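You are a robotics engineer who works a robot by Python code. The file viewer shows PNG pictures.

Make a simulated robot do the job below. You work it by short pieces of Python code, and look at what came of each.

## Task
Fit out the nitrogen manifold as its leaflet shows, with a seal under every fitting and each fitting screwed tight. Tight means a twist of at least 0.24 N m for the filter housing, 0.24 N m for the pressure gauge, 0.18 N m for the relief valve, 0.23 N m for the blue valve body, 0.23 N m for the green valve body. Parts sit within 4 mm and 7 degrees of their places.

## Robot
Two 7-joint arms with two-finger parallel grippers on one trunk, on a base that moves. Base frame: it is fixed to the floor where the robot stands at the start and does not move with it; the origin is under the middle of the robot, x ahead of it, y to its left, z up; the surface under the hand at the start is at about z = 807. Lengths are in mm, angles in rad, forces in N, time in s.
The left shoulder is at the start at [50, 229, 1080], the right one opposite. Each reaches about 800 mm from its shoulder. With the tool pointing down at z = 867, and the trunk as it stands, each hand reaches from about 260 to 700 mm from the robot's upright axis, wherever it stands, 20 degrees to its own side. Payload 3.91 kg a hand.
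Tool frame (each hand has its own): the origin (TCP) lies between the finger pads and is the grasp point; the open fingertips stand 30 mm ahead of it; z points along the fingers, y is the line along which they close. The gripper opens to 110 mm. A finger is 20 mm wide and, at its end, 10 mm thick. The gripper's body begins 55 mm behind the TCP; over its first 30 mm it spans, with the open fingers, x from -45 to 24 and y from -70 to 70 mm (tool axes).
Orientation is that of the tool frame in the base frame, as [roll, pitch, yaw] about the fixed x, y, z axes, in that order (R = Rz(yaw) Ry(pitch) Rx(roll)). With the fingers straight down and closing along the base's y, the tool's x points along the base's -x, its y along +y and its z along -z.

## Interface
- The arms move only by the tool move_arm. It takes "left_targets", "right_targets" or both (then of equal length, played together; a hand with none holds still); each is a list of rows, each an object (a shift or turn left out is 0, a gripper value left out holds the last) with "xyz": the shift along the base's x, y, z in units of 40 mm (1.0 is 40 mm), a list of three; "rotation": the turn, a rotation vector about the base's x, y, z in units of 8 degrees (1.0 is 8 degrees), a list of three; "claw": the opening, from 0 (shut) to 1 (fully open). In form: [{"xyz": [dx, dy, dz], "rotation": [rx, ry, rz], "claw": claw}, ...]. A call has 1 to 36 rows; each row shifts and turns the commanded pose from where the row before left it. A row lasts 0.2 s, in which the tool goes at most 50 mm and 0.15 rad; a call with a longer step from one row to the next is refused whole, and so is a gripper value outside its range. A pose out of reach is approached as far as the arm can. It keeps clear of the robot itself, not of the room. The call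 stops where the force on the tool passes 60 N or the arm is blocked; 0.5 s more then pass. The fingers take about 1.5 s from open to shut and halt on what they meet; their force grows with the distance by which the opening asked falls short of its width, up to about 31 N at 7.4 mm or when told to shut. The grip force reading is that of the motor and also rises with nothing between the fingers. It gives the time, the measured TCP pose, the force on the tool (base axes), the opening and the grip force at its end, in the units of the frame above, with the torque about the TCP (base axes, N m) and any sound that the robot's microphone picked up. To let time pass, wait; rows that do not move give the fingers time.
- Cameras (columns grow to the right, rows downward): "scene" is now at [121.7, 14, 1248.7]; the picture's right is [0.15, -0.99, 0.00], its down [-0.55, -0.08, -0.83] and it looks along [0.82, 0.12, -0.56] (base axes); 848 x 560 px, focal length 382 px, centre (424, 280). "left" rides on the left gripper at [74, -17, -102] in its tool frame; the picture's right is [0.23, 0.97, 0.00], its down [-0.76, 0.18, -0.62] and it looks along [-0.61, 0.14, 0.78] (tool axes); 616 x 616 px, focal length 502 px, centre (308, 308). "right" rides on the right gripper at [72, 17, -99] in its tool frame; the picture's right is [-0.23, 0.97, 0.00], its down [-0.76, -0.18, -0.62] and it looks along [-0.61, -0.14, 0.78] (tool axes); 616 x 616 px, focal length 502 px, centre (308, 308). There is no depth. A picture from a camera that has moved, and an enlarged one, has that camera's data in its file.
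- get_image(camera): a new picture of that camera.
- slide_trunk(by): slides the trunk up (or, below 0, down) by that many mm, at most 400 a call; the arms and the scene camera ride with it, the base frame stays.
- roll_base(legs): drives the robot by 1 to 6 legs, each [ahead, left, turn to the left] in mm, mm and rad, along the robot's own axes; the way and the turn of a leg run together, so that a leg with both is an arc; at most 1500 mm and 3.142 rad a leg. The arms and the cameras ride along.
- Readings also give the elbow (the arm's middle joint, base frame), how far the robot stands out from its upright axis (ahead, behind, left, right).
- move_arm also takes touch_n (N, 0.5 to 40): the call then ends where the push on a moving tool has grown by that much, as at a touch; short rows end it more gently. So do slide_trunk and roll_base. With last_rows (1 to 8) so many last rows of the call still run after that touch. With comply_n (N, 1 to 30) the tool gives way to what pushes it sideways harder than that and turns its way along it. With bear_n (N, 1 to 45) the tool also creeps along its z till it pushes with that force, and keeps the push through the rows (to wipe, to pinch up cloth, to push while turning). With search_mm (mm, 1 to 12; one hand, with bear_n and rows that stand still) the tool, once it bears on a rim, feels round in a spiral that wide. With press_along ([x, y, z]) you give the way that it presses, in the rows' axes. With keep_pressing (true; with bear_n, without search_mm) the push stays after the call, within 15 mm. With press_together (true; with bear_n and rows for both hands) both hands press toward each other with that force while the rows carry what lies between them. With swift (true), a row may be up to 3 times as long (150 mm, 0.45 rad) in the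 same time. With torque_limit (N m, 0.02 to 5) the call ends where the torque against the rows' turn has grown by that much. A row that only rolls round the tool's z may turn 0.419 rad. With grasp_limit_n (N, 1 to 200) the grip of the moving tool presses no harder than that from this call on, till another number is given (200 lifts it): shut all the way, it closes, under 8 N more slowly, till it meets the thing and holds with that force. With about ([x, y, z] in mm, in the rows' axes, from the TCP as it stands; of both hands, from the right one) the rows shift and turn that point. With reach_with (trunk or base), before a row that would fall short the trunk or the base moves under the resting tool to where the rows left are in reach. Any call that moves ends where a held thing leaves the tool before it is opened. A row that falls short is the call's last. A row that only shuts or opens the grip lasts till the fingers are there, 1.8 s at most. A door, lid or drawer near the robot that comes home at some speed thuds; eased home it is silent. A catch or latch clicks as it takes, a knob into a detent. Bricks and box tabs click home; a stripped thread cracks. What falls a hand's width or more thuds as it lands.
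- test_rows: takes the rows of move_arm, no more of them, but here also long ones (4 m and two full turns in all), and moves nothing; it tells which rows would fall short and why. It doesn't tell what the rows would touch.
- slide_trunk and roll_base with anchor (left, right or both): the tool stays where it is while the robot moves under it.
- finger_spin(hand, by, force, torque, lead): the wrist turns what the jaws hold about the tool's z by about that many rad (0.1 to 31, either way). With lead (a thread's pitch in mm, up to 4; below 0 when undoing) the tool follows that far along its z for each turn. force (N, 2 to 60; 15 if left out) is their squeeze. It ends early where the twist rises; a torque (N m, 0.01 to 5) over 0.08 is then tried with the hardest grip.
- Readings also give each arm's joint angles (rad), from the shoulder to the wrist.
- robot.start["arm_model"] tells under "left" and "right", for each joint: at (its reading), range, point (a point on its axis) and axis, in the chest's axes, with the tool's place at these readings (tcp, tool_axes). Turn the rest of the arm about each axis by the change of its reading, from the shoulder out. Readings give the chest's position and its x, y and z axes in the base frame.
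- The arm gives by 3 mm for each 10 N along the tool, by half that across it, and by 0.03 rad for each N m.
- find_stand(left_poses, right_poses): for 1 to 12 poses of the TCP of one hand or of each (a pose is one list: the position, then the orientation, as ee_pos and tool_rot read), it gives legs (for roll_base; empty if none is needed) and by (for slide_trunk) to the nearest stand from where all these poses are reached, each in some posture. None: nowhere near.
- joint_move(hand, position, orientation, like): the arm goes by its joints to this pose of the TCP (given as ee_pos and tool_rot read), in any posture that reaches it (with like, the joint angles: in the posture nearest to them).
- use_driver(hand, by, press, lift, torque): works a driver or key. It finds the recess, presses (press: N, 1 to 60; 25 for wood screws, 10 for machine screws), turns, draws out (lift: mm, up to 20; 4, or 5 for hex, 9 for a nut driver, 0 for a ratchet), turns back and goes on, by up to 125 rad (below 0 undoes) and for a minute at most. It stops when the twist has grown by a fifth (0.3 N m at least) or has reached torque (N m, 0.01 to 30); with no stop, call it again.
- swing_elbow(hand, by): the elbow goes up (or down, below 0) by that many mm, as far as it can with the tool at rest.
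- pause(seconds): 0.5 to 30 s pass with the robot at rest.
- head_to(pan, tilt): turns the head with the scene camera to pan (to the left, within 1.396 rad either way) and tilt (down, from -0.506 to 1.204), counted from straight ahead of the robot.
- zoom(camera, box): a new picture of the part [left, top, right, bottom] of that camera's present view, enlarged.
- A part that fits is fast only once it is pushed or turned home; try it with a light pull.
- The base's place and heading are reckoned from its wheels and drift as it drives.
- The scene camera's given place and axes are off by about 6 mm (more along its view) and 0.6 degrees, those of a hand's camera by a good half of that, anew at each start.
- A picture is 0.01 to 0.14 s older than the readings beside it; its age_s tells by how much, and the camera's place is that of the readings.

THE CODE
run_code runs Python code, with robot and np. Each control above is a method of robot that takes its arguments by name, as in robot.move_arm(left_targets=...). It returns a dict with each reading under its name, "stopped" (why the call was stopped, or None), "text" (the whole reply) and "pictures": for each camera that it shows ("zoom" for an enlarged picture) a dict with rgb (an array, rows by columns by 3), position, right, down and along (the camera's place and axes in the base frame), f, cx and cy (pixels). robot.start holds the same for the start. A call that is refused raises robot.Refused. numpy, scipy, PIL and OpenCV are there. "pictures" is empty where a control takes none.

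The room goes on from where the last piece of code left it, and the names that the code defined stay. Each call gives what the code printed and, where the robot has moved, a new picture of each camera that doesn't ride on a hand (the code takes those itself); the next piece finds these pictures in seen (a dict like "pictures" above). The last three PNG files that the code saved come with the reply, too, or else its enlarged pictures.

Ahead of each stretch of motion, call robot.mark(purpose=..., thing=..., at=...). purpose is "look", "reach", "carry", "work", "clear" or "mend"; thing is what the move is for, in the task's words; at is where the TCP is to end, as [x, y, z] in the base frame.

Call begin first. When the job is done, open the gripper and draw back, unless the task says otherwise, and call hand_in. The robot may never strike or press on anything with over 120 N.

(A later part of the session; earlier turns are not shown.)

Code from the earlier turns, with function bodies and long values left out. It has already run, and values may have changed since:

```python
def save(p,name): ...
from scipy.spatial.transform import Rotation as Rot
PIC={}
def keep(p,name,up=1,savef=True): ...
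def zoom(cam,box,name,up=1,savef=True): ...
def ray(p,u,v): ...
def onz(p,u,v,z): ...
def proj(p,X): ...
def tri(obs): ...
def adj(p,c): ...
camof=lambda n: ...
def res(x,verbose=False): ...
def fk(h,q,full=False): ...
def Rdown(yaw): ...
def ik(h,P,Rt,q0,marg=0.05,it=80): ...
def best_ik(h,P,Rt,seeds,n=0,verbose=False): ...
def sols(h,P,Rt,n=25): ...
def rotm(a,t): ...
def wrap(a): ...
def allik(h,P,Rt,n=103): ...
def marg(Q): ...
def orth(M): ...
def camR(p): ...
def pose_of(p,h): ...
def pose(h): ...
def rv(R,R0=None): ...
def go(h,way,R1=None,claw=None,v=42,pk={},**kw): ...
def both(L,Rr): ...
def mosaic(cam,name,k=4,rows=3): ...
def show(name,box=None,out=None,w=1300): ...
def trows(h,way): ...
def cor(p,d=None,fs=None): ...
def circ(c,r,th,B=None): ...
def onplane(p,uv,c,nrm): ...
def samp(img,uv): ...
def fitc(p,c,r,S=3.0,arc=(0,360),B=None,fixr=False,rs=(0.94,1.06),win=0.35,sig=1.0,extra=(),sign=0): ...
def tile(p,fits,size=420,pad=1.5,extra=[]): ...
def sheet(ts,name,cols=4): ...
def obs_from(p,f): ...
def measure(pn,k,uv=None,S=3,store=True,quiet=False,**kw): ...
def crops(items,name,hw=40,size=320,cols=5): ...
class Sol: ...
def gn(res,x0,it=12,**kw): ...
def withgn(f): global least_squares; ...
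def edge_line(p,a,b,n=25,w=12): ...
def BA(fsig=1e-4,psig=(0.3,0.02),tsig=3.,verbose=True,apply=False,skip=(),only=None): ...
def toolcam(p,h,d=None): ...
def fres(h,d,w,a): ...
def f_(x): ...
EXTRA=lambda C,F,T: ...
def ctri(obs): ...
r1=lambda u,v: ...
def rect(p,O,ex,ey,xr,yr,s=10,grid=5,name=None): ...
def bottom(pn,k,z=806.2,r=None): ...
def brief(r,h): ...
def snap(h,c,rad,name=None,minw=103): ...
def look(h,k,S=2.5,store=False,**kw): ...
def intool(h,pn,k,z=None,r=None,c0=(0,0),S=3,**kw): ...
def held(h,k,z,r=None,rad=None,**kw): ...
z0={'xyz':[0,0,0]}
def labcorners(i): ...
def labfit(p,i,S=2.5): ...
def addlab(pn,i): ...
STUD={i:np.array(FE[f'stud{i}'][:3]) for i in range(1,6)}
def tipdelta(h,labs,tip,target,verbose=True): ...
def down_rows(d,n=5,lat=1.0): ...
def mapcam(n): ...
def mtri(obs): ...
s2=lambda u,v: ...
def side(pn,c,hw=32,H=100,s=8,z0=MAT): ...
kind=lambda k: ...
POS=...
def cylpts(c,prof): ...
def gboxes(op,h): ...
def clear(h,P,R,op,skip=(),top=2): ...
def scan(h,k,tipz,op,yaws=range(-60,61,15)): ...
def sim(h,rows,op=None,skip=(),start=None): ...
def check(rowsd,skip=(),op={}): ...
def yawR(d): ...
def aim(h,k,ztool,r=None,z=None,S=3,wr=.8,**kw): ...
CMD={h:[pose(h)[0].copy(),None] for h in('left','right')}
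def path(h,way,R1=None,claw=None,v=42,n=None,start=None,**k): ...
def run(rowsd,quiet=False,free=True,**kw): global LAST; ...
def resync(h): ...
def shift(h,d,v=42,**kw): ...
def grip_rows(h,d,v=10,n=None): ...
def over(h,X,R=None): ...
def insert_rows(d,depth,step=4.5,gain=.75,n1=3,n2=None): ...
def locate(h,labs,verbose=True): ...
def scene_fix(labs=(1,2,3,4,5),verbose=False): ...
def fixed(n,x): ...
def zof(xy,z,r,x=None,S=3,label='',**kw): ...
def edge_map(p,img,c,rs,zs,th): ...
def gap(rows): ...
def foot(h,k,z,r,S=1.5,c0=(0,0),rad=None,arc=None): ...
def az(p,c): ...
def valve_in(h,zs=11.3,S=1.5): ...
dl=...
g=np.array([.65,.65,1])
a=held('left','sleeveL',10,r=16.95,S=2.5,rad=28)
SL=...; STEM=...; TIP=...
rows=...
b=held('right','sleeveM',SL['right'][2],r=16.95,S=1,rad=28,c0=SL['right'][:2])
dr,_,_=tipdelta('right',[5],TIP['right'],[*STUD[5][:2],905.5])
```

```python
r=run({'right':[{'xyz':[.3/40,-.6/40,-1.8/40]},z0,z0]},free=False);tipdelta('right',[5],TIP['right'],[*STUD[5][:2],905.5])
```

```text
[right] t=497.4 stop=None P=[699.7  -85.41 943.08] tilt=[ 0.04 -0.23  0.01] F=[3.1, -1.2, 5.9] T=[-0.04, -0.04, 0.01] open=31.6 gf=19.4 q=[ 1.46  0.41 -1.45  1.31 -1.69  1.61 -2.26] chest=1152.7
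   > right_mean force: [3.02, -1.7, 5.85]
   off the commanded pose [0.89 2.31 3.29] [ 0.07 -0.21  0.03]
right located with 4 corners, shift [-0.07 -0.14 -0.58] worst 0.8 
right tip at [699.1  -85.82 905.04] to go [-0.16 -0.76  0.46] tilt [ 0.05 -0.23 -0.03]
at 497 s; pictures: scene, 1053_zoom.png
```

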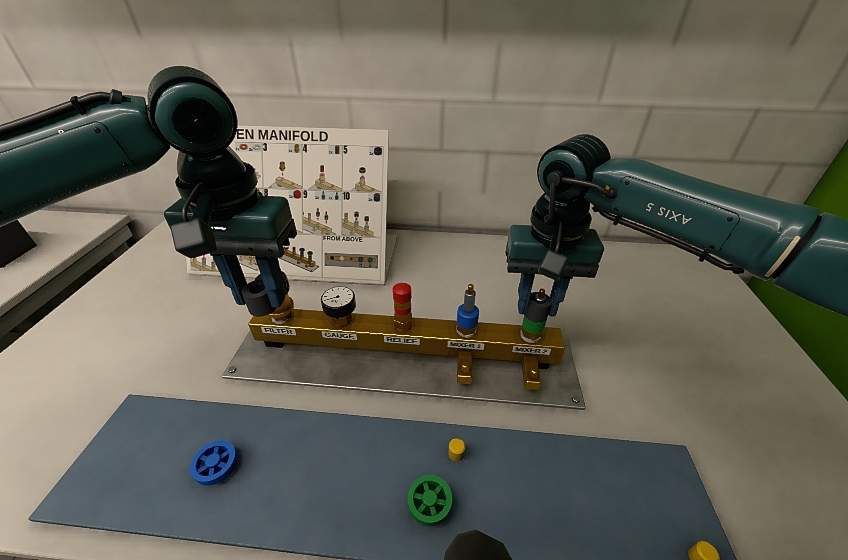

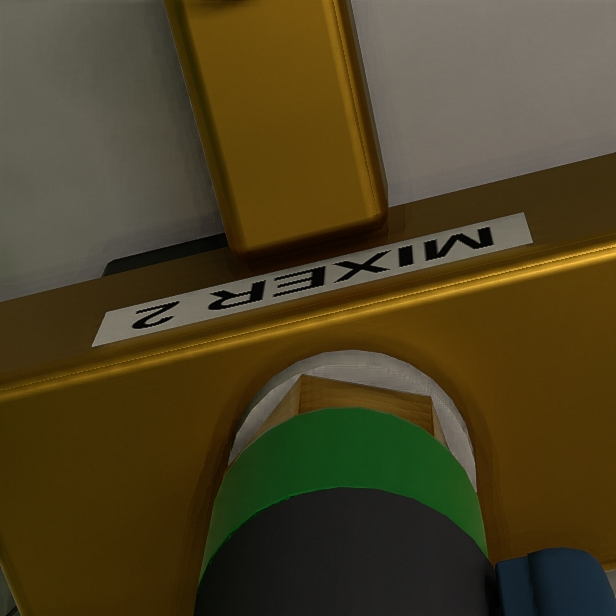

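```python
robot.mark(purpose='clear',thing='sleeve on the green valve body',at=[699,-86.6,943])
r=run({'right':[{'xyz':[0,0,2.2/40]},{'claw':50/110}]},quiet=True);POS['sleeveM']=np.array([*STUD[5][:2],905.1])
Pl,Pr=CMD['left'][0],CMD['right'][0];gr=POS['wheelG'][:2];gl=over('left',STEM[4]+[0,0,19])
R_=path('right',[[*Pr[:2],1018],[600,-60,1005],[*gr,935],[*gr,868]],R1=yawR(0),claw=67,rnd=25,cfrac=(.3,.8))
L_=path('left',[[*gl[:2],1035],gl],R1=yawR(0),rnd=25,v=36);print(len(L_),len(R_))
N=len(R_)+3;rows={'left':[z0]*(N-len(L_))+L_,'right':R_+[z0]*3};print(gap(rows))
if gap(rows)>200 and check(rows,skip=('sleeveL',),op={'left':34}):
    robot.mark(purpose='carry',thing='black sleeve onto the blue valve body; right hand reaches for the green handwheel',at=[699,13.3,946])
    r=run(rows)
    a=held('left','sleeveL',SL['left'][2],r=16.95,S=1,rad=28,c0=SL['left'][:2]);dl,_,_=tipdelta('left',[4],TIP['left'],STEM[4])
    dr,t2=aim('right','wheelG',19,r=25.92,S=2.5);sheet([a['tile'],t2],'a')
```

```text
11 13
205.2262954638375
left least clearance (19.7, 'valveB', 15)
right least clearance (7.6, 'sleeveM', 0)
every row is in reach
[left] t=501.8 stop=None P=[698.54  14.88 998.48] tilt=[-0.1  -0.24 -0.04] F=[0.2, 0.4, -0.3] T=[-0.01, -0.01, 0.01] open=33.3 gf=20.6 q=[ 1.54  0.05 -1.43  1.04  1.47 -1.68  0.98] chest=1165.1
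   off the commanded pose [-0.44  1.68 -2.79] [-0.1  -0.24 -0.04]
[right] t=501.8 stop=None P=[462.63  51.76 868.53] tilt=[ 0.29 -0.09 -0.12] F=[-0.5, 0.0, -0.2] T=[0.01, 0.03, 0.0] open=66.3 gf=0.0 q=[ 1.28  0.22 -1.66  1.95 -1.9   1.53 -1.4 ] chest=1165.1
   off the commanded pose [0.46 1.72 0.53] [ 0.29 -0.09 -0.12]
Lz171 sleeveL in tool [-0.07  0.19 10.87] r 16.94 -> by radius [-0.13  0.21 10.97] rms 0.05 inl 0.71
left located with 4 corners, shift [-0.61 -0.22  1.34] worst 1.4 
left tip at [698.1   14.7  959.02] to go [  0.93  -1.35 -17.52] tilt [-0.1  -0.22 -0.07]
Rz173 wheelG at [461.35  49.95 824.9 ] r 26.02 rms 0.05 inl 0.94 to go [ -1.31  -1.91 -24.63]
at 502 s; pictures: scene, a.png
```

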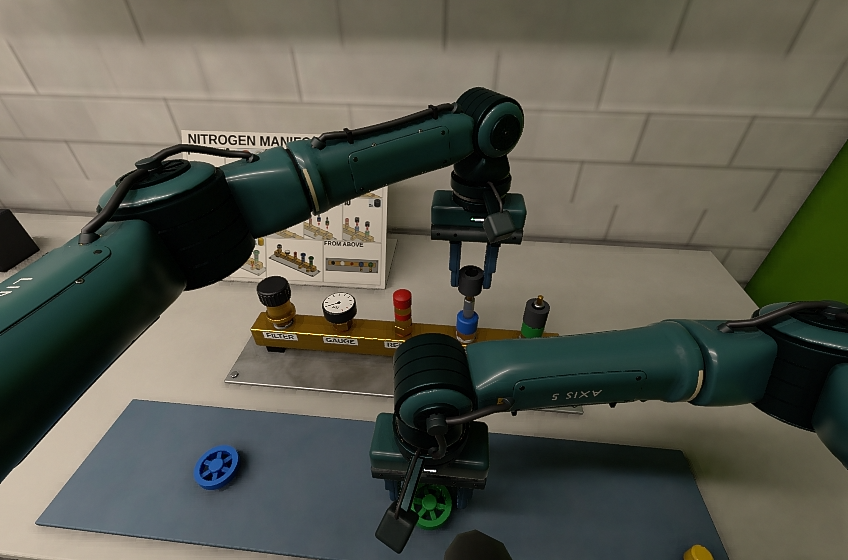

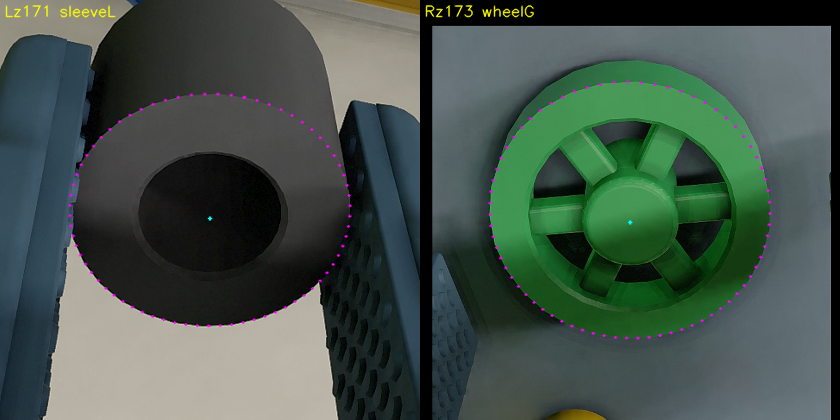

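```python
rows=insert_rows(dl,3.0,step=2.2,gain=.8,n1=4)+[{'xyz':[0,0,-4.7/40]}]*6+[{'xyz':[0,0,-3/40]},{'xyz':[0,0,-2/40]},{'xyz':[0,0,-1.6/40]},{'xyz':[0,0,-1.0/40]}]
r=run({'left':rows},touch_n=11)
a=held('left','sleeveL',SL['left'][2],r=16.95,S=1,rad=28,c0=SL['left'][:2]);dl,_,_=tipdelta('left',[4],TIP['left'],[*STUD[4][:2],905.1]);zoom('scene',[425,260,515,350],'b',1.2)
```

```text
[left] t=505.7 stop=None P=[701.79  12.07 945.56] tilt=[-0.05 -0.14 -0.18] F=[-3.7, -0.2, 3.7] T=[-0.01, 0.02, 0.01] open=33.3 gf=20.1 q=[ 1.45  0.04 -1.46  1.01  1.41 -1.6   0.96] chest=1165.1
   off the commanded pose [ 2.16 -0.38  1.17] [-0.04 -0.1  -0.18]
Lz174 sleeveL in tool [-0.07  0.2  10.87] r 16.94 -> by radius [-0.13  0.21 10.96] rms 0.05 inl 0.68
left located with 4 corners, shift [-1.82  1.02  0.39] worst 2.2 
left tip at [700.05  13.28 905.15] to go [-1.03  0.08 -0.05] tilt [-0.07 -0.12 -0.11]
at 506 s; pictures: scene, b.png
```

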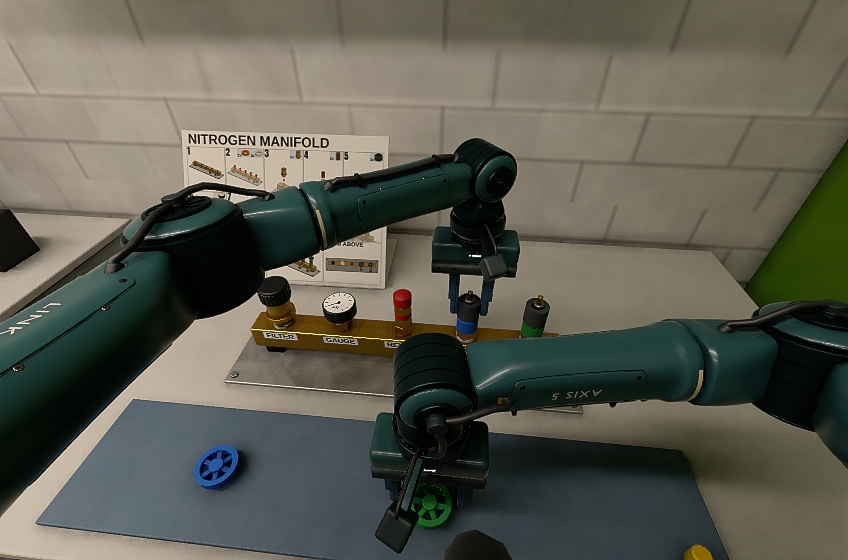

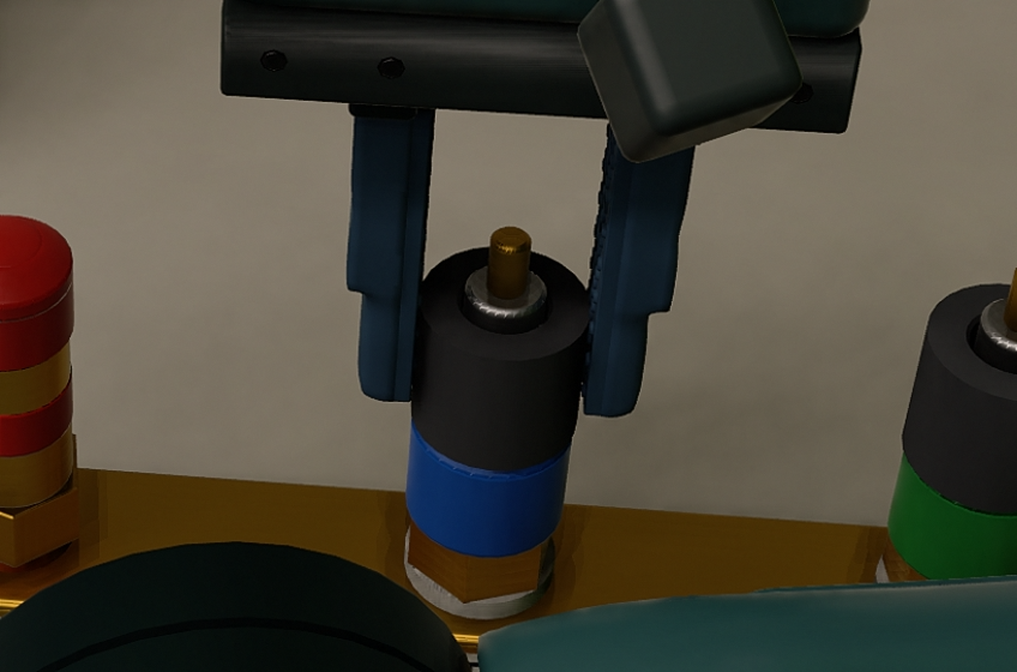

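```python
dr,t2=aim('right','wheelG',19.5,r=25.92,S=2.5)
R_=grip_rows('right',dr*[.6,.6,1],n=5);L_=[{'xyz':[-.7/40,0,1.2/40]},{'claw':50/110}];L_+=[z0]*(len(R_)-2)
robot.mark(purpose='reach',thing='green handwheel; left hand lets go of the sleeve',at=[462,50,844])
r=run({'left':L_,'right':R_},grasp_limit_n=25);POS['sleeveL']=np.array([*STUD[4][:2],905.1])
b=held('right','wheelG',19.5,r=25.92,S=2.5,rad=34);sheet([b['tile']],'a')
if b['inl']>.55:
    WH={'right':b['c3']};TIP['right']=b['c3']+[0,0,18.0];PIN={i:np.array([*STUD[i][:2],953.2]) for i in(4,5)}
    Pl,Pr=CMD['left'][0],CMD['right'][0];gr=over('right',PIN[5]+[0,0,16]);gl=POS['wheelB'][:2]
    L_=path('left',[[*Pl[:2],1018],[600,170,1005],[*gl,935],[*gl,868]],R1=yawR(0),claw=67,rnd=25,cfrac=(.3,.8))
    R_=path('right',[[*Pr[:2],905],[600,-70,1015],[*gr[:2],1040],gr],R1=yawR(0),rnd=25);print(len(L_),len(R_))
    N=max(len(L_),len(R_))+3;rows={'left':L_+[z0]*(N-len(L_)),'right':[z0]*(N-len(R_))+R_};print(gap(rows))
    if gap(rows)>190 and check(rows,skip=('wheelG',),op={'right':52}):
        robot.mark(purpose='carry',thing='green handwheel onto the green valve; left hand reaches for the blue handwheel',at=[699,-86.6,979])
        r=run(rows)
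        b=held('right','wheelG',WH['right'][2],r=25.92,S=1,rad=34,c0=WH['right'][:2]);dr,_,_=tipdelta('right',[5],TIP['right'],PIN[5]);dl,t1=aim('left','wheelB',19.5,r=25.92,S=2.5);sheet([b['tile'],t1],'a');zoom('scene',[500,240,590,330],'b',1.2)
```

```text
Rz176 wheelG at [460.95  50.1  824.31] r 25.89 rms 0.05 inl 0.96 to go [ -1.04  -1.91 -24.72]
[left] t=508.1 stop=None P=[701.84  12.07 945.49] tilt=[-0.06 -0.16 -0.18] F=[0.2, -0.4, 0.2] T=[0.0, -0.01, 0.01] open=50.0 gf=0.0 q=[ 1.45  0.04 -1.46  1.02  1.41 -1.6   0.97] chest=1165.0
   > left_mean force: [-0.01, 0.04, -0.05]
   off the commanded pose [ 2.47 -0.31 -0.33] [-0.03 -0.11 -0.15]
[right] t=508.1 stop=None P=[461.15  49.76 843.08] tilt=[ 0.24 -0.12 -0.21] F=[-0.2, 0.3, 0.6] T=[-0.05, -0.03, 0.0] open=50.6 gf=24.3 q=[ 1.24  0.22 -1.71  1.92 -1.95  1.49 -1.4 ] chest=1165.0
   > right_mean force: [0.15, -0.29, 0.19]
   off the commanded pose [-0.49  0.52 -0.31] [ 0.2  -0.11 -0.19]
Rz177 wheelG in tool [-0.93 -0.44 19.5 ] r 26.21 -> by radius [-0.08 -0.23 18.07] rms 0.06 inl 0.88
15 12
182.15041311385644
at 508 s; pictures: scene, a.png
```

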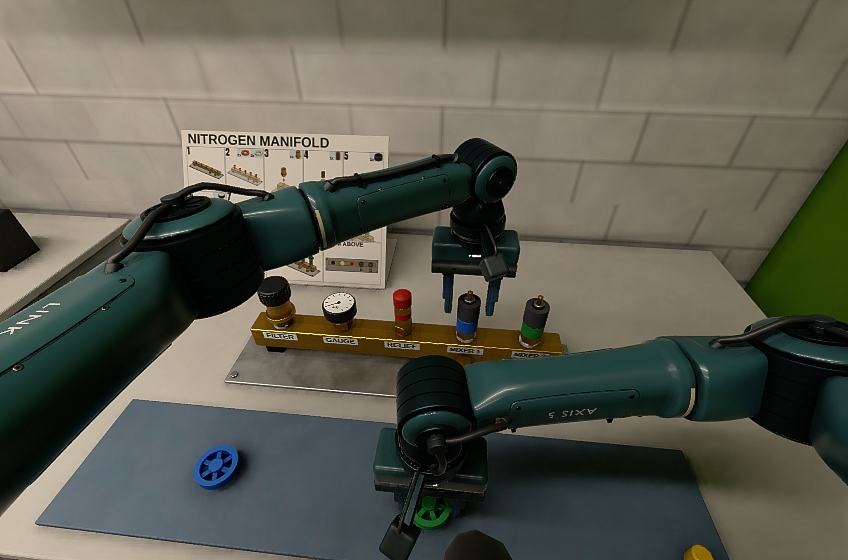

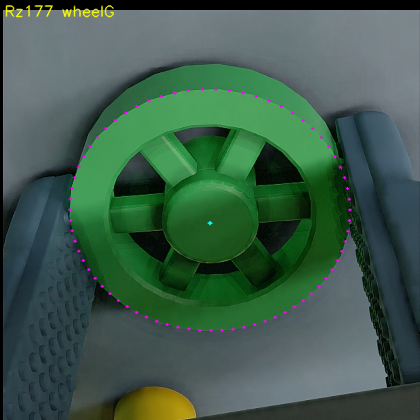

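```python
L_=path('left',[[*Pl[:2],1018],[670,200,1010],[*gl,935],[*gl,868]],R1=yawR(0),claw=67,rnd=28,cfrac=(.3,.8))
N=max(len(L_),len(R_))+3;rows={'left':L_+[z0]*(N-len(L_)),'right':[z0]*(N-len(R_))+R_};print(gap(rows))
if gap(rows)>200 and check(rows,skip=('wheelG',),op={'right':52}):
    robot.mark(purpose='carry',thing='green handwheel onto the green valve; left hand reaches for the blue handwheel',at=[699,-86.6,979])
    r=run(rows)
    b=held('right','wheelG',WH['right'][2],r=25.92,S=1,rad=34,c0=WH['right'][:2]);dr,_,_=tipdelta('right',[5],TIP['right'],PIN[5]);dl,t1=aim('left','wheelB',19.5,r=25.92,S=2.5);sheet([b['tile'],t1],'a');zoom('scene',[500,240,590,330],'b',1.2)
```

```text
229.85887027896973
left least clearance (6.7, 'sleeveL', 0)
right least clearance (28.8, 'valveG', 18)
every row is in reach
[left] t=512.2 stop=None P=[478.76 322.59 868.79] tilt=[-0.38 -0.38 -0.26] F=[-0.3, -0.8, 0.6] T=[0.01, 0.02, 0.01] open=66.9 gf=0.1 q=[ 1.08  1.31 -1.46  2.24  1.24 -1.36  0.96] chest=1168.4
   off the commanded pose [-0.14 -1.59  0.79] [-0.38 -0.38 -0.26]
[right] t=512.2 stop=None P=[ 698.61  -87.68 1006.43] tilt=[-0.28  0.21 -0.07] F=[-0.4, 1.2, 0.1] T=[0.01, -0.03, 0.03] open=50.6 gf=24.7 q=[ 1.54  0.41 -1.44  1.3  -1.62  1.69 -2.26] chest=1168.4
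   off the commanded pose [-0.24 -1.33  1.16] [-0.28  0.21 -0.07]
Rz178 wheelG in tool [-0.29 -0.29 18.07] r 25.95 -> by radius [-0.2  -0.26 17.92] rms 0.06 inl 0.78
right located with 4 corners, shift [ 0.63  0.97 -0.67] worst 0.5 
right tip at [699.19 -87.08 969.68] to go [ -0.26   0.5  -16.48] tilt [-0.28  0.21 -0.06]
Lz180 wheelB at [479.48 323.4  825.33] r 26.11 rms 0.06 inl 0.97 to go [  0.59   0.95 -23.96]
at 512 s; pictures: scene, a.png, b.png
```

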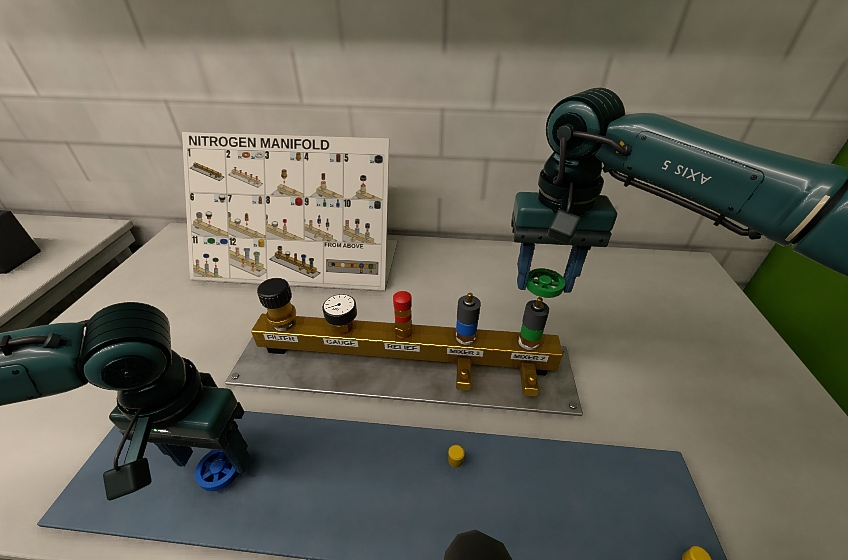

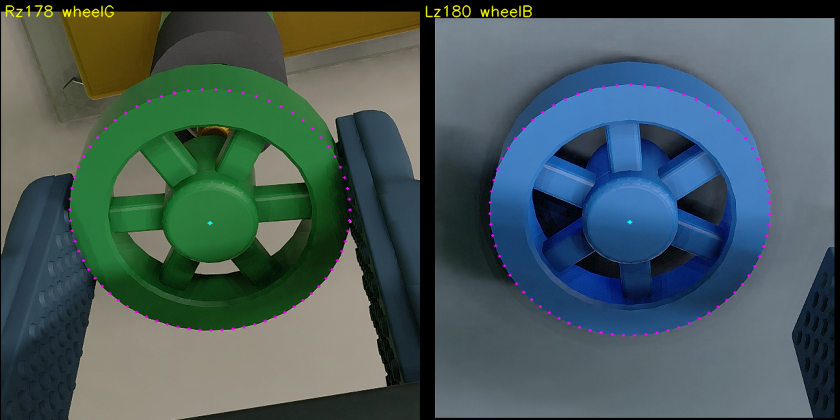

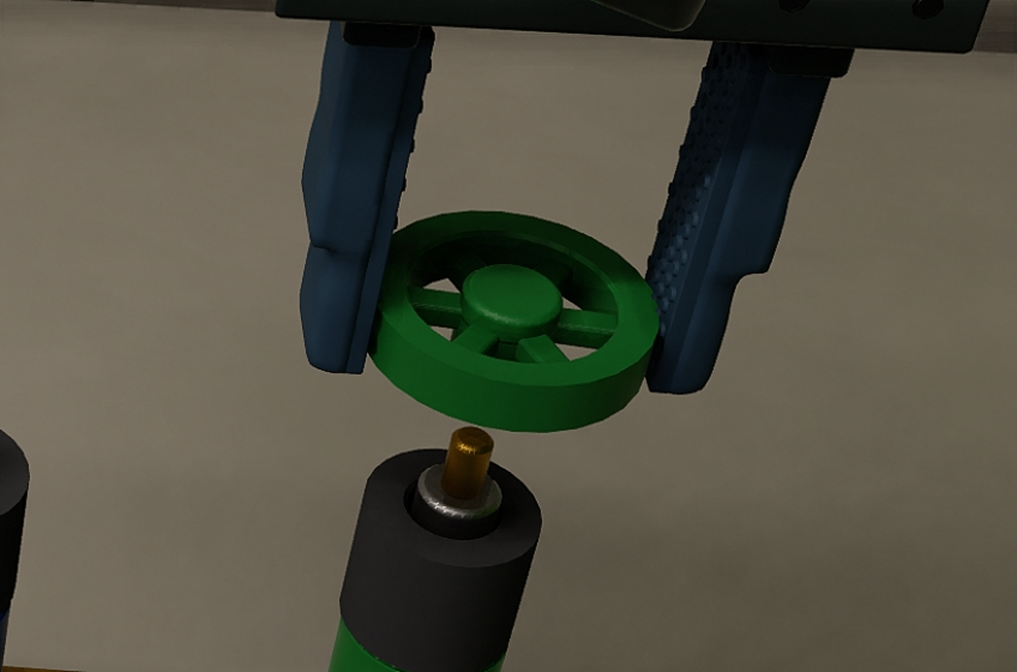

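```python
r=run({'right':insert_rows(dr+[-.1,0,0],17,step=2.0,gain=.6)},touch_n=12)
dr,_,_=tipdelta('right',[5],TIP['right'],PIN[5]);b=held('right','wheelG',WH['right'][2],r=25.92,S=1,rad=34,c0=WH['right'][:2]);sheet([b['tile']],'a');zoom('scene',[500,250,590,340],'b',1.2);
```

```text
[right] t=515.3 stop=None P=[698.83 -85.53 975.71] tilt=[-0.23  0.21 -0.02] F=[-0.4, -5.0, 10.5] T=[-0.05, 0.04, 0.05] open=50.6 gf=24.4 q=[ 1.5   0.41 -1.46  1.3  -1.66  1.63 -2.26] chest=1170.4
   > heard: snap
   off the commanded pose [0.23 0.79 3.69] [-0.19  0.18 -0.01]
right located with 4 corners, shift [ 0.41 -0.58  0.26] worst 1.0 
right tip at [699.2  -86.53 939.92] to go [-0.26 -0.05 13.28] tilt [-0.24  0.2  -0.05]
Rz182 wheelG in tool [-0.33 -0.31 18.07] r 26.02 -> by radius [-0.05 -0.24 17.6 ] rms 0.06 inl 0.81
at 515 s; pictures: scene, a.png, b.png
```

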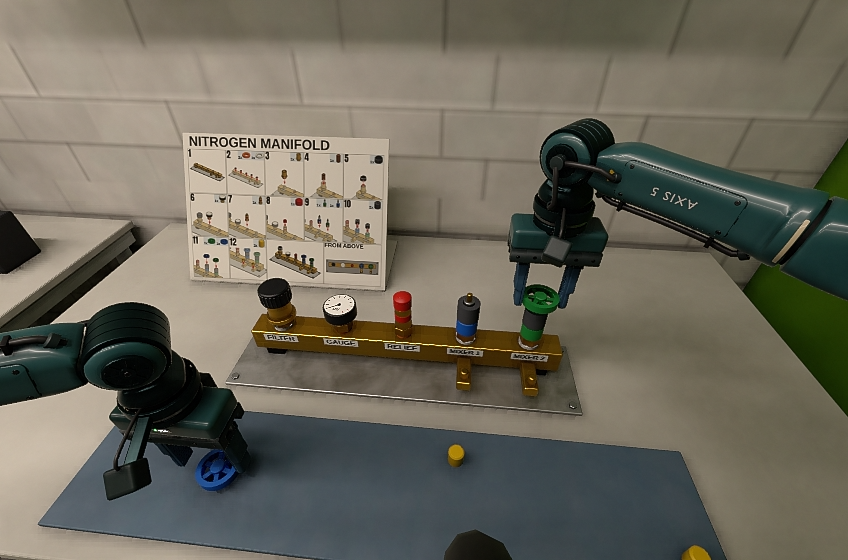

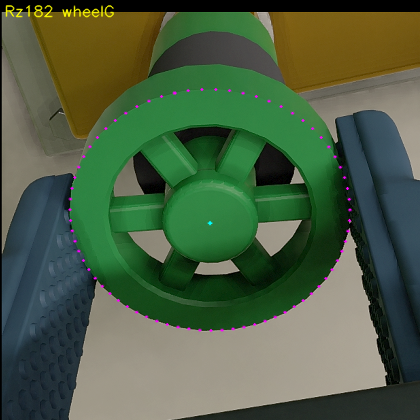

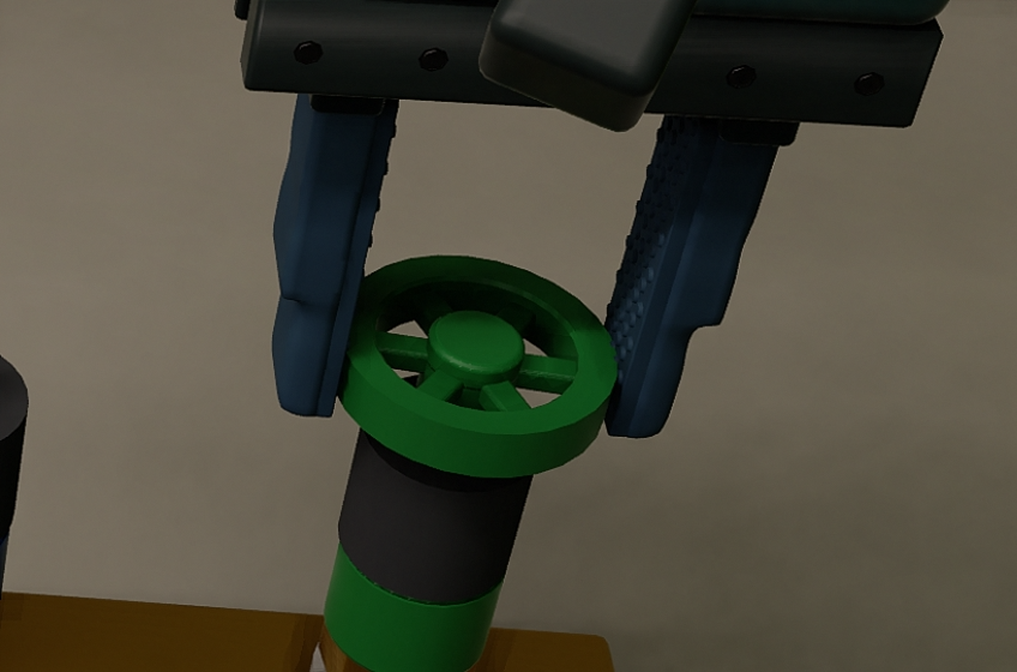

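```python
POS['wheelG']=np.array([*STUD[5][:2],940.3])
x=scene_fix();ts=[]
for k,y in(('pin1',13.35),('pin2',-86.6)):
    obs=[]
    n=snap('scene',[637,y,848],20)
    for p,lab in((fixed(n,x),'now'),(mapcam('R1m'),'R1m'),(mapcam('m2'),'m2'))+(((mapcam('R2m'),'R2m'),) if k=='pin2' else()):
        f=fitc(p,[637.0,y,853.6],3.8,S=1.5,rs=(.9,1.1),win=.2);print(k,lab,f['c'],round(f['r'],2),round(f['inl'],2));obs.append((p,*proj(p,f['c'])));ts.append((k+lab,tile(p,[f],pad=3.2)))
    print(k,*tri(obs))
sheet(ts,'a')
def leanR(yaw,t=20): return Rot.from_rotvec([0,0,np.radians(yaw)]).as_matrix()@Rot.from_rotvec([0,-np.radians(t),0]).as_matrix()@Rdown(0)
print(leanR(0)[:,2])
CH=np.array([155,29,1168.])
for nm,X in(('yellowR',[437.3,-246,815]),('yellowM',[526.7,20.4,815]),('pin2',[637,-87,848]),('pin1',[637,13,848])):
    for yw in((-90,-60,-30,0,30,60) if nm=='yellowR' else(0,)):
        R=leanR(yw);Q=allik('right',np.array(X)-R@[0,0,27]-CH,R);Q=Q[Q[:,5]>0]
        print(nm,yw,Q[marg(Q).argmax()] if len(Q) else None,marg(Q).max() if len(Q) else '')
```

```text
pin1 now [635.65  14.21 853.6 ] 4.05 0.48
pin1 R1m [637.29  13.32 853.6 ] 3.85 0.84
pin1 m2 [638.45  13.31 853.6 ] 4.54 0.58
pin1 [636.68  13.63 854.07] [1.24 0.53 0.75]
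pin2 now [635.63 -85.42 853.6 ] 3.9 0.52
pin2 R1m [637.27 -86.71 853.6 ] 3.85 0.74
pin2 m2 [638.48 -87.01 853.6 ] 4.45 0.8
pin2 R2m [637.66 -86.28 853.6 ] 3.95 0.75
pin2 [636.83 -86.3  854.08] [1.47 0.39 0.75 0.38]
[ 0.34  0.   -0.94]
yellowR -90 [ 1.7   0.85 -2.36  2.33 -2.02  1.37  0.  ] 0.1823986224289964
yellowR -60 [ 1.72  0.89 -2.46  2.44 -2.29  1.35 -0.36] 0.0694291753520857
yellowR -30 None 
yellowR 0 None 
yellowR 30 [-0.86  2.05 -0.05  2.47 -2.74  0.59 -1.86] 0.04523560625985645
yellowR 60 [-0.81  2.23 -0.15  2.36 -2.63  0.23 -2.36] 0.15227372766465264
yellowM 0 [ 1.49  0.23 -2.01  2.   -2.2   1.31 -1.19] 0.5134587200968899
pin2 0 [ 1.53  0.59 -1.91  1.88 -2.08  1.18 -1.69] 0.6358061052064363
pin1 0 [ 1.46  0.3  -1.81  1.7  -2.08  1.29 -1.61] 0.6970440688400745
at 515 s; pictures: a.png
```

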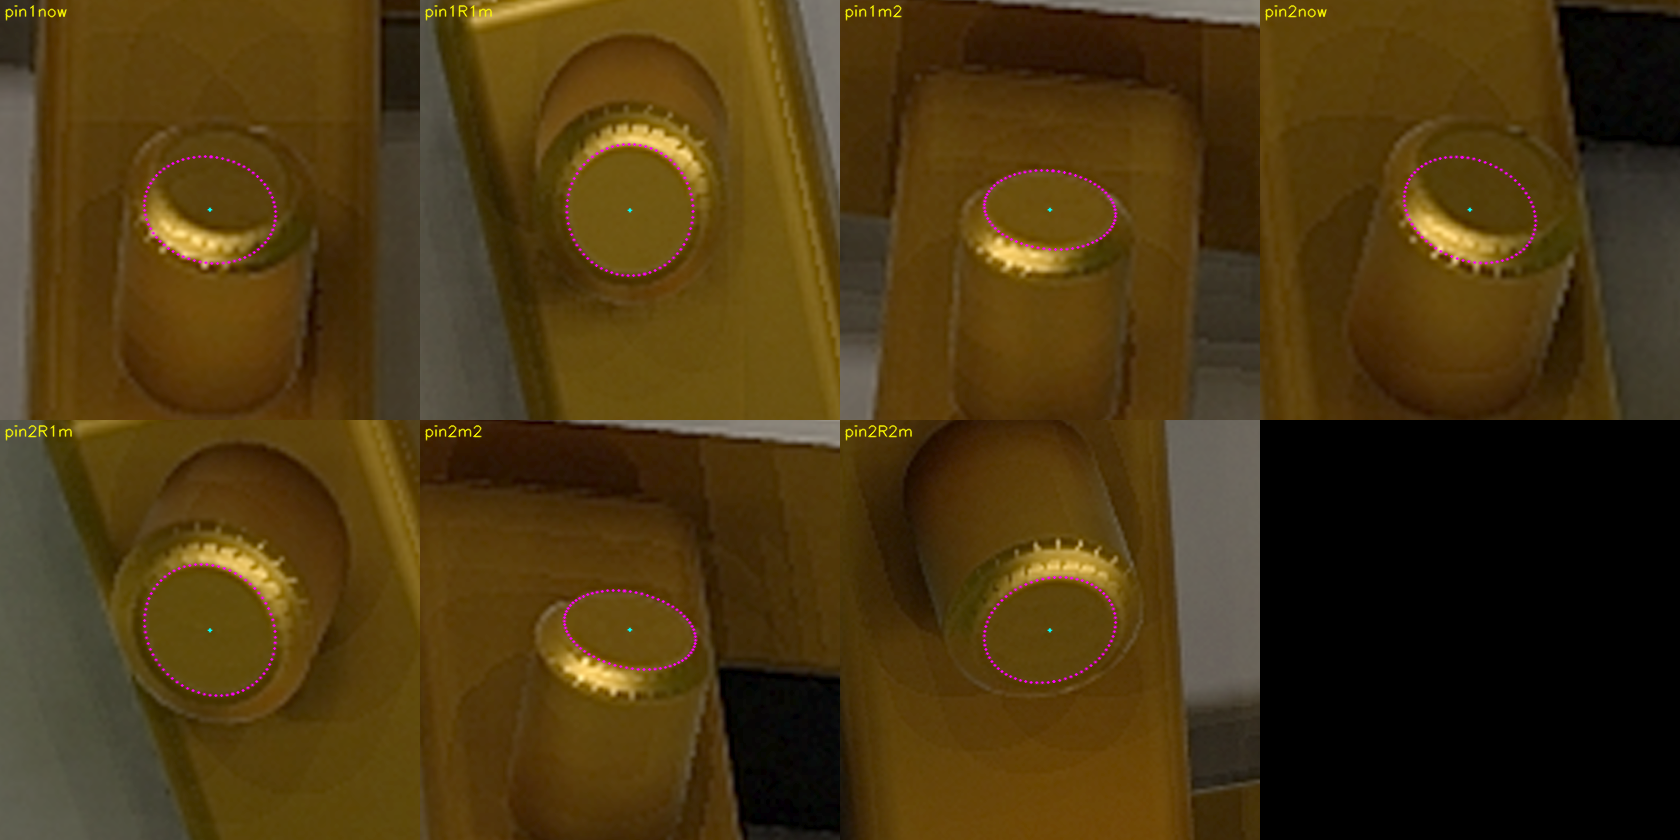

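```python
robot.mark(purpose='clear',thing='green handwheel; left hand grips the blue handwheel',at=[699,-86.6,977])
dl,t1=aim('left','wheelB',19.5,r=25.92,S=2.5)
L_=grip_rows('left',dl*[.6,.6,1],n=5);R_=[{'xyz':[0,-.8/40,3.5/40]},{'claw':67/110}];R_+=[z0]*(len(L_)-2)
r=run({'left':L_,'right':R_},grasp_limit_n=25)
a=held('left','wheelB',19.5,r=25.92,S=2.5,rad=34);sheet([a['tile']],'a')
WH['left']=a['c3'];TIP['left']=a['c3']+[0,0,18.0]
ZG=24.5
def ytcp(k,R,up=0): return POS[k]+[0,0,13.2+up]-R@[0,0,ZG]
Pl,Pr=CMD['left'][0],CMD['right'][0];gl=over('left',PIN[4]+[0,0,16])
for yw in(-90,-105,-120):
    RY=leanR(yw);g=ytcp('yellowR',RY,30)
    R_=path('right',[[*Pr[:2],1015],[560,-200,985],g+[0,0,45],g],R1=RY,claw=36,rnd=25,rfrac=(.08,.8),cfrac=(.3,.8))
    print(yw,len(R_),check({'right':R_+[{'xyz':[0,0,-30/40]}]},skip=('yellowR',)))
```

```text
Lz190 wheelB at [479.23 324.65 823.94] r 25.81 rms 0.06 inl 0.97 to go [  0.97   0.94 -24.12]
[left] t=517.6 stop=None P=[478.92 324.46 843.12] tilt=[-0.27 -0.3  -0.28] F=[0.3, 0.3, -0.4] T=[-0.04, 0.01, 0.02] open=49.6 gf=23.5 q=[ 1.03  1.29 -1.48  2.21  1.19 -1.31  0.96] chest=1168.5
   > left_mean force: [0.32, -0.12, -0.13]
   off the commanded pose [-0.53  0.03 -0.92] [-0.21 -0.25 -0.25]
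[right] t=517.6 stop=None P=[698.66 -88.01 973.55] tilt=[-0.28 -0.05 -0.1 ] F=[-0.4, 0.5, 0.2] T=[-0.03, 0.0, -0.02] open=67.4 gf=0.1 q=[ 1.5   0.41 -1.46  1.31 -1.66  1.63 -2.25] chest=1168.5
   > right_mean force: [-0.01, 0.12, 0.26]
   off the commanded pose [ 0.02 -1.05 -2.71] [-0.21 -0.11 -0.09]
Lz191 wheelB in tool [ 0.64  0.07 19.5 ] r 25.76 -> by radius [ 0.17  0.19 20.26] rms 0.07 inl 0.83
right least clearance (5.6, 'wheelG', 1)
every row is in reach
-90 19 True
right least clearance (5.9, 'wheelG', 0)
every row is in reach
-105 22 True
right least clearance (5.9, 'wheelG', 0)
every row is in reach
-120 24 True
at 518 s; pictures: scene, a.png
```

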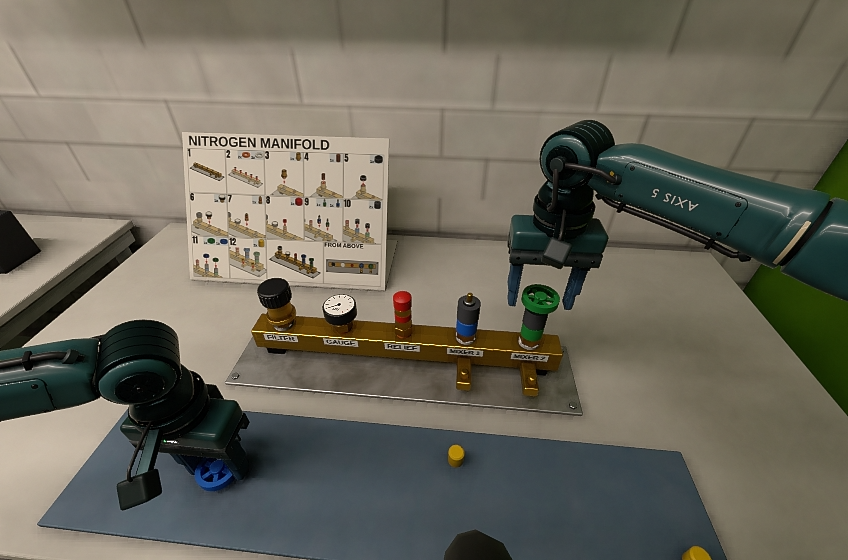

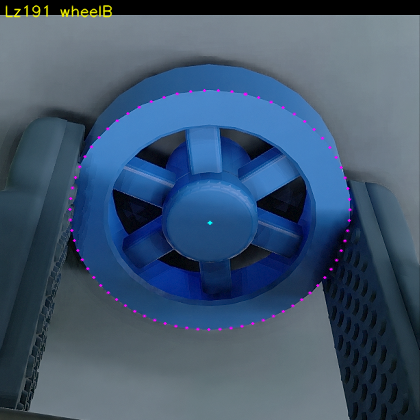

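```python
RY=leanR(-95);g=ytcp('yellowR',RY,30)
R_=path('right',[[*Pr[:2],1018],[560,-200,985],g+[0,0,45],g],R1=RY,claw=36,rnd=25,rfrac=(.1,.82),cfrac=(.3,.8))
L_=path('left',[[*Pl[:2],915],[610,130,1020],[*gl[:2],1040],gl],R1=yawR(0),rnd=25);print(len(L_),len(R_))
N=max(len(L_),len(R_));rows={'left':[z0]*(N-len(L_))+L_,'right':R_+[z0]*(N-len(R_))};print(gap(rows))
if gap(rows)>220 and check(rows,skip=('wheelB','yellowR'),op={'left':52}):
    robot.mark(purpose='carry',thing='blue handwheel onto the blue valve; right hand reaches for a yellow cap',at=[699,13.3,979])
    r=run(rows)
    a=held('left','wheelB',WH['left'][2],r=25.92,S=1,rad=34,c0=WH['left'][:2]);dl,_,_=tipdelta('left',[4],TIP['left'],PIN[4]);sheet([a['tile']],'a');zoom('right',[150,100,470,420],'b',1.2)
```

```text
14 20
362.0662407682832
left least clearance (30.3, 'valveB', 19)
right least clearance (5.8, 'wheelG', 1)
every row is in reach
[left] t=522.0 stop=None P=[ 701.33   14.07 1005.24] tilt=[-0.13 -0.22 -0.16] F=[-1.0, -0.1, -0.5] T=[0.02, 0.0, 0.03] open=49.5 gf=23.5 q=[ 1.52  0.04 -1.38  1.02  1.42 -1.7   0.97] chest=1172.5
   off the commanded pose [ 2.14  0.9  -2.22] [-0.13 -0.22 -0.16]
[right] t=522.0 stop=None P=[ 438.98 -237.06  873.17] tilt=[-16.56 -15.29 -93.58] F=[-0.3, 0.5, 0.6] T=[-0.05, 0.01, -0.02] open=36.1 gf=0.1 q=[ 1.26  1.03 -1.74  2.35 -2.04  1.73 -0.12] chest=1172.5
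   off the commanded pose [0.92 0.58 0.65] [-0.08 -0.01  0.35]
Lz192 wheelB in tool [ 0.19  0.17 20.26] r 25.89 -> by radius [ 0.09  0.2  20.42] rms 0.06 inl 0.82
left located with 4 corners, shift [-1.77  0.03  0.88] worst 1.3 
left tip at [699.46  14.17 967.82] to go [ -0.43  -0.82 -14.62] tilt [-0.13 -0.18 -0.17]
at 522 s; pictures: scene, a.png, b.png
```

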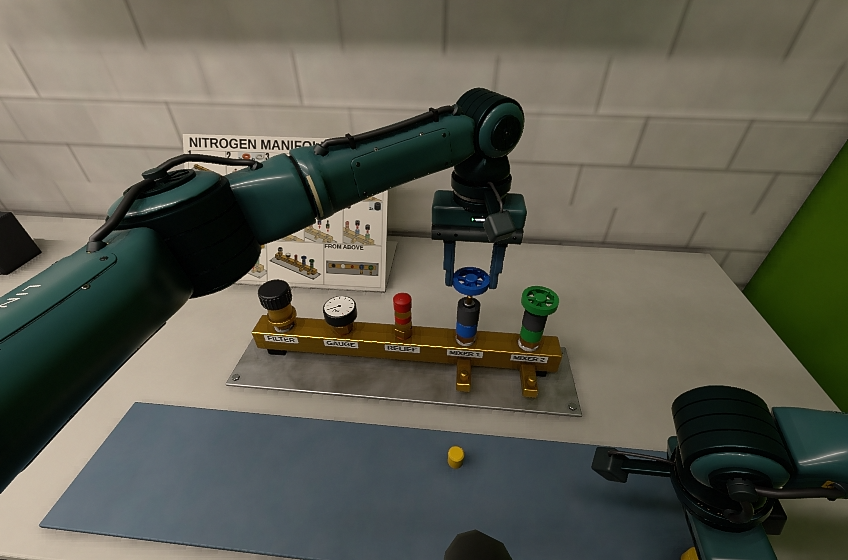

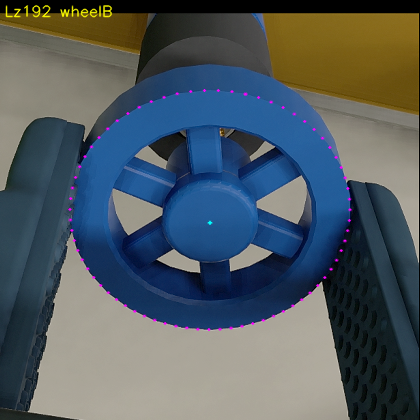

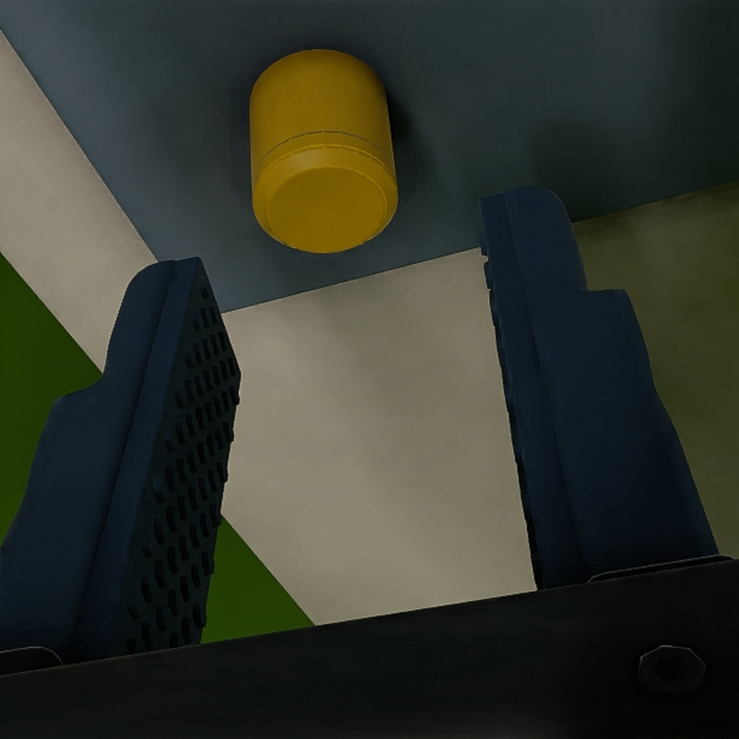

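```python
r=run({'left':insert_rows(dl,17,step=2.0,gain=.8)},touch_n=12)
dl,_,_=tipdelta('left',[4],TIP['left'],PIN[4]);a=held('left','wheelB',WH['left'][2],r=25.92,S=1,rad=34,c0=WH['left'][:2]);zoom('scene',[425,250,515,340],'b',1.2)
def ymeas(c,base=806.5,S=2.5,lab='',pn=None,p=None):
    """yellow cap: foot and shoulder circles in the hand camera"""
    if p is None:pn=snap('right',[c[0],c[1],base+11],20);p=cor(PIC[pn])
    a=az(p,[c[0],c[1],0])
    f1=fitc(p,[c[0],c[1],base],10.5,S=S,arc=(a-75,a+75),fixr=True,win=.2)
    f2=fitc(p,[*f1['c'][:2],base+19],10.5,S=1.0,arc=(a-75,a+75),fixr=True,win=.15);f2['col']=(0,255,0)
    f3=fitc(p,[*f1['c'][:2],base+21],8.7,S=1.2,rs=(.96,1.04),win=.15);f3['col']=(0,255,255)
    print(lab,[(f['c'],round(float(f['r']),2),round(float(f['inl']),2)) for f in(f1,f2,f3)]);return f1,f2,f3,(lab,tile(p,[f1,f2,f3],pad=1.25))
o=ymeas(POS['yellowR'],lab='now');ts=[a['tile'],o[3]]
for pn in('R3m','R2m','p3'):ts.append(ymeas(POS['yellowR'],lab=pn,p=mapcam(pn),S=1.2)[3])
sheet(ts,'a')
```

```text
[left] t=525.1 stop=None P=[699.84  12.47 977.91] tilt=[-0.2  -0.28 -0.12] F=[2.9, 0.3, 7.6] T=[0.02, -0.01, 0.03] open=49.5 gf=23.6 q=[ 1.47  0.04 -1.39  1.03  1.39 -1.66  0.97] chest=1172.6
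   > heard: snap
   off the commanded pose [ 0.56 -0.22  2.51] [-0.19 -0.25 -0.1 ]
left located with 4 corners, shift [-0.97  1.1   0.77] worst 1.5 
left tip at [698.83  13.63 940.39] to go [ 0.19 -0.27 12.81] tilt [-0.2  -0.26 -0.14]
Lz195 wheelB in tool [ 0.04  0.18 20.26] r 25.92 -> by radius [ 0.05  0.18 20.25] rms 0.06 inl 0.85
now [(array([ 435.01, -247.9 ,  806.5 ]), 10.5, 1.0), (array([ 435.57, -246.61,  825.5 ]), 10.5, 0.84), (array([ 434.69, -249.08,  827.5 ]), 8.61, 0.8)]
R3m [(array([ 437.14, -245.67,  806.5 ]), 10.5, 1.0), (array([ 437.34, -245.92,  825.5 ]), 10.5, 0.86), (array([ 437.89, -246.21,  827.5 ]), 8.98, 0.42)]
R2m [(array([ 437.27, -245.77,  806.5 ]), 10.5, 1.0), (array([ 437.36, -245.94,  825.5 ]), 10.5, 0.76), (array([ 437.83, -246.77,  827.5 ]), 8.93, 0.55)]
p3 [(array([ 437.26, -245.64,  806.5 ]), 10.5, 0.98), (array([ 437.87, -246.55,  825.5 ]), 10.5, 0.74), (array([ 437.85, -246.52,  827.5 ]), 8.54, 0.73)]
at 525 s; pictures: scene, b.png, a.png
```

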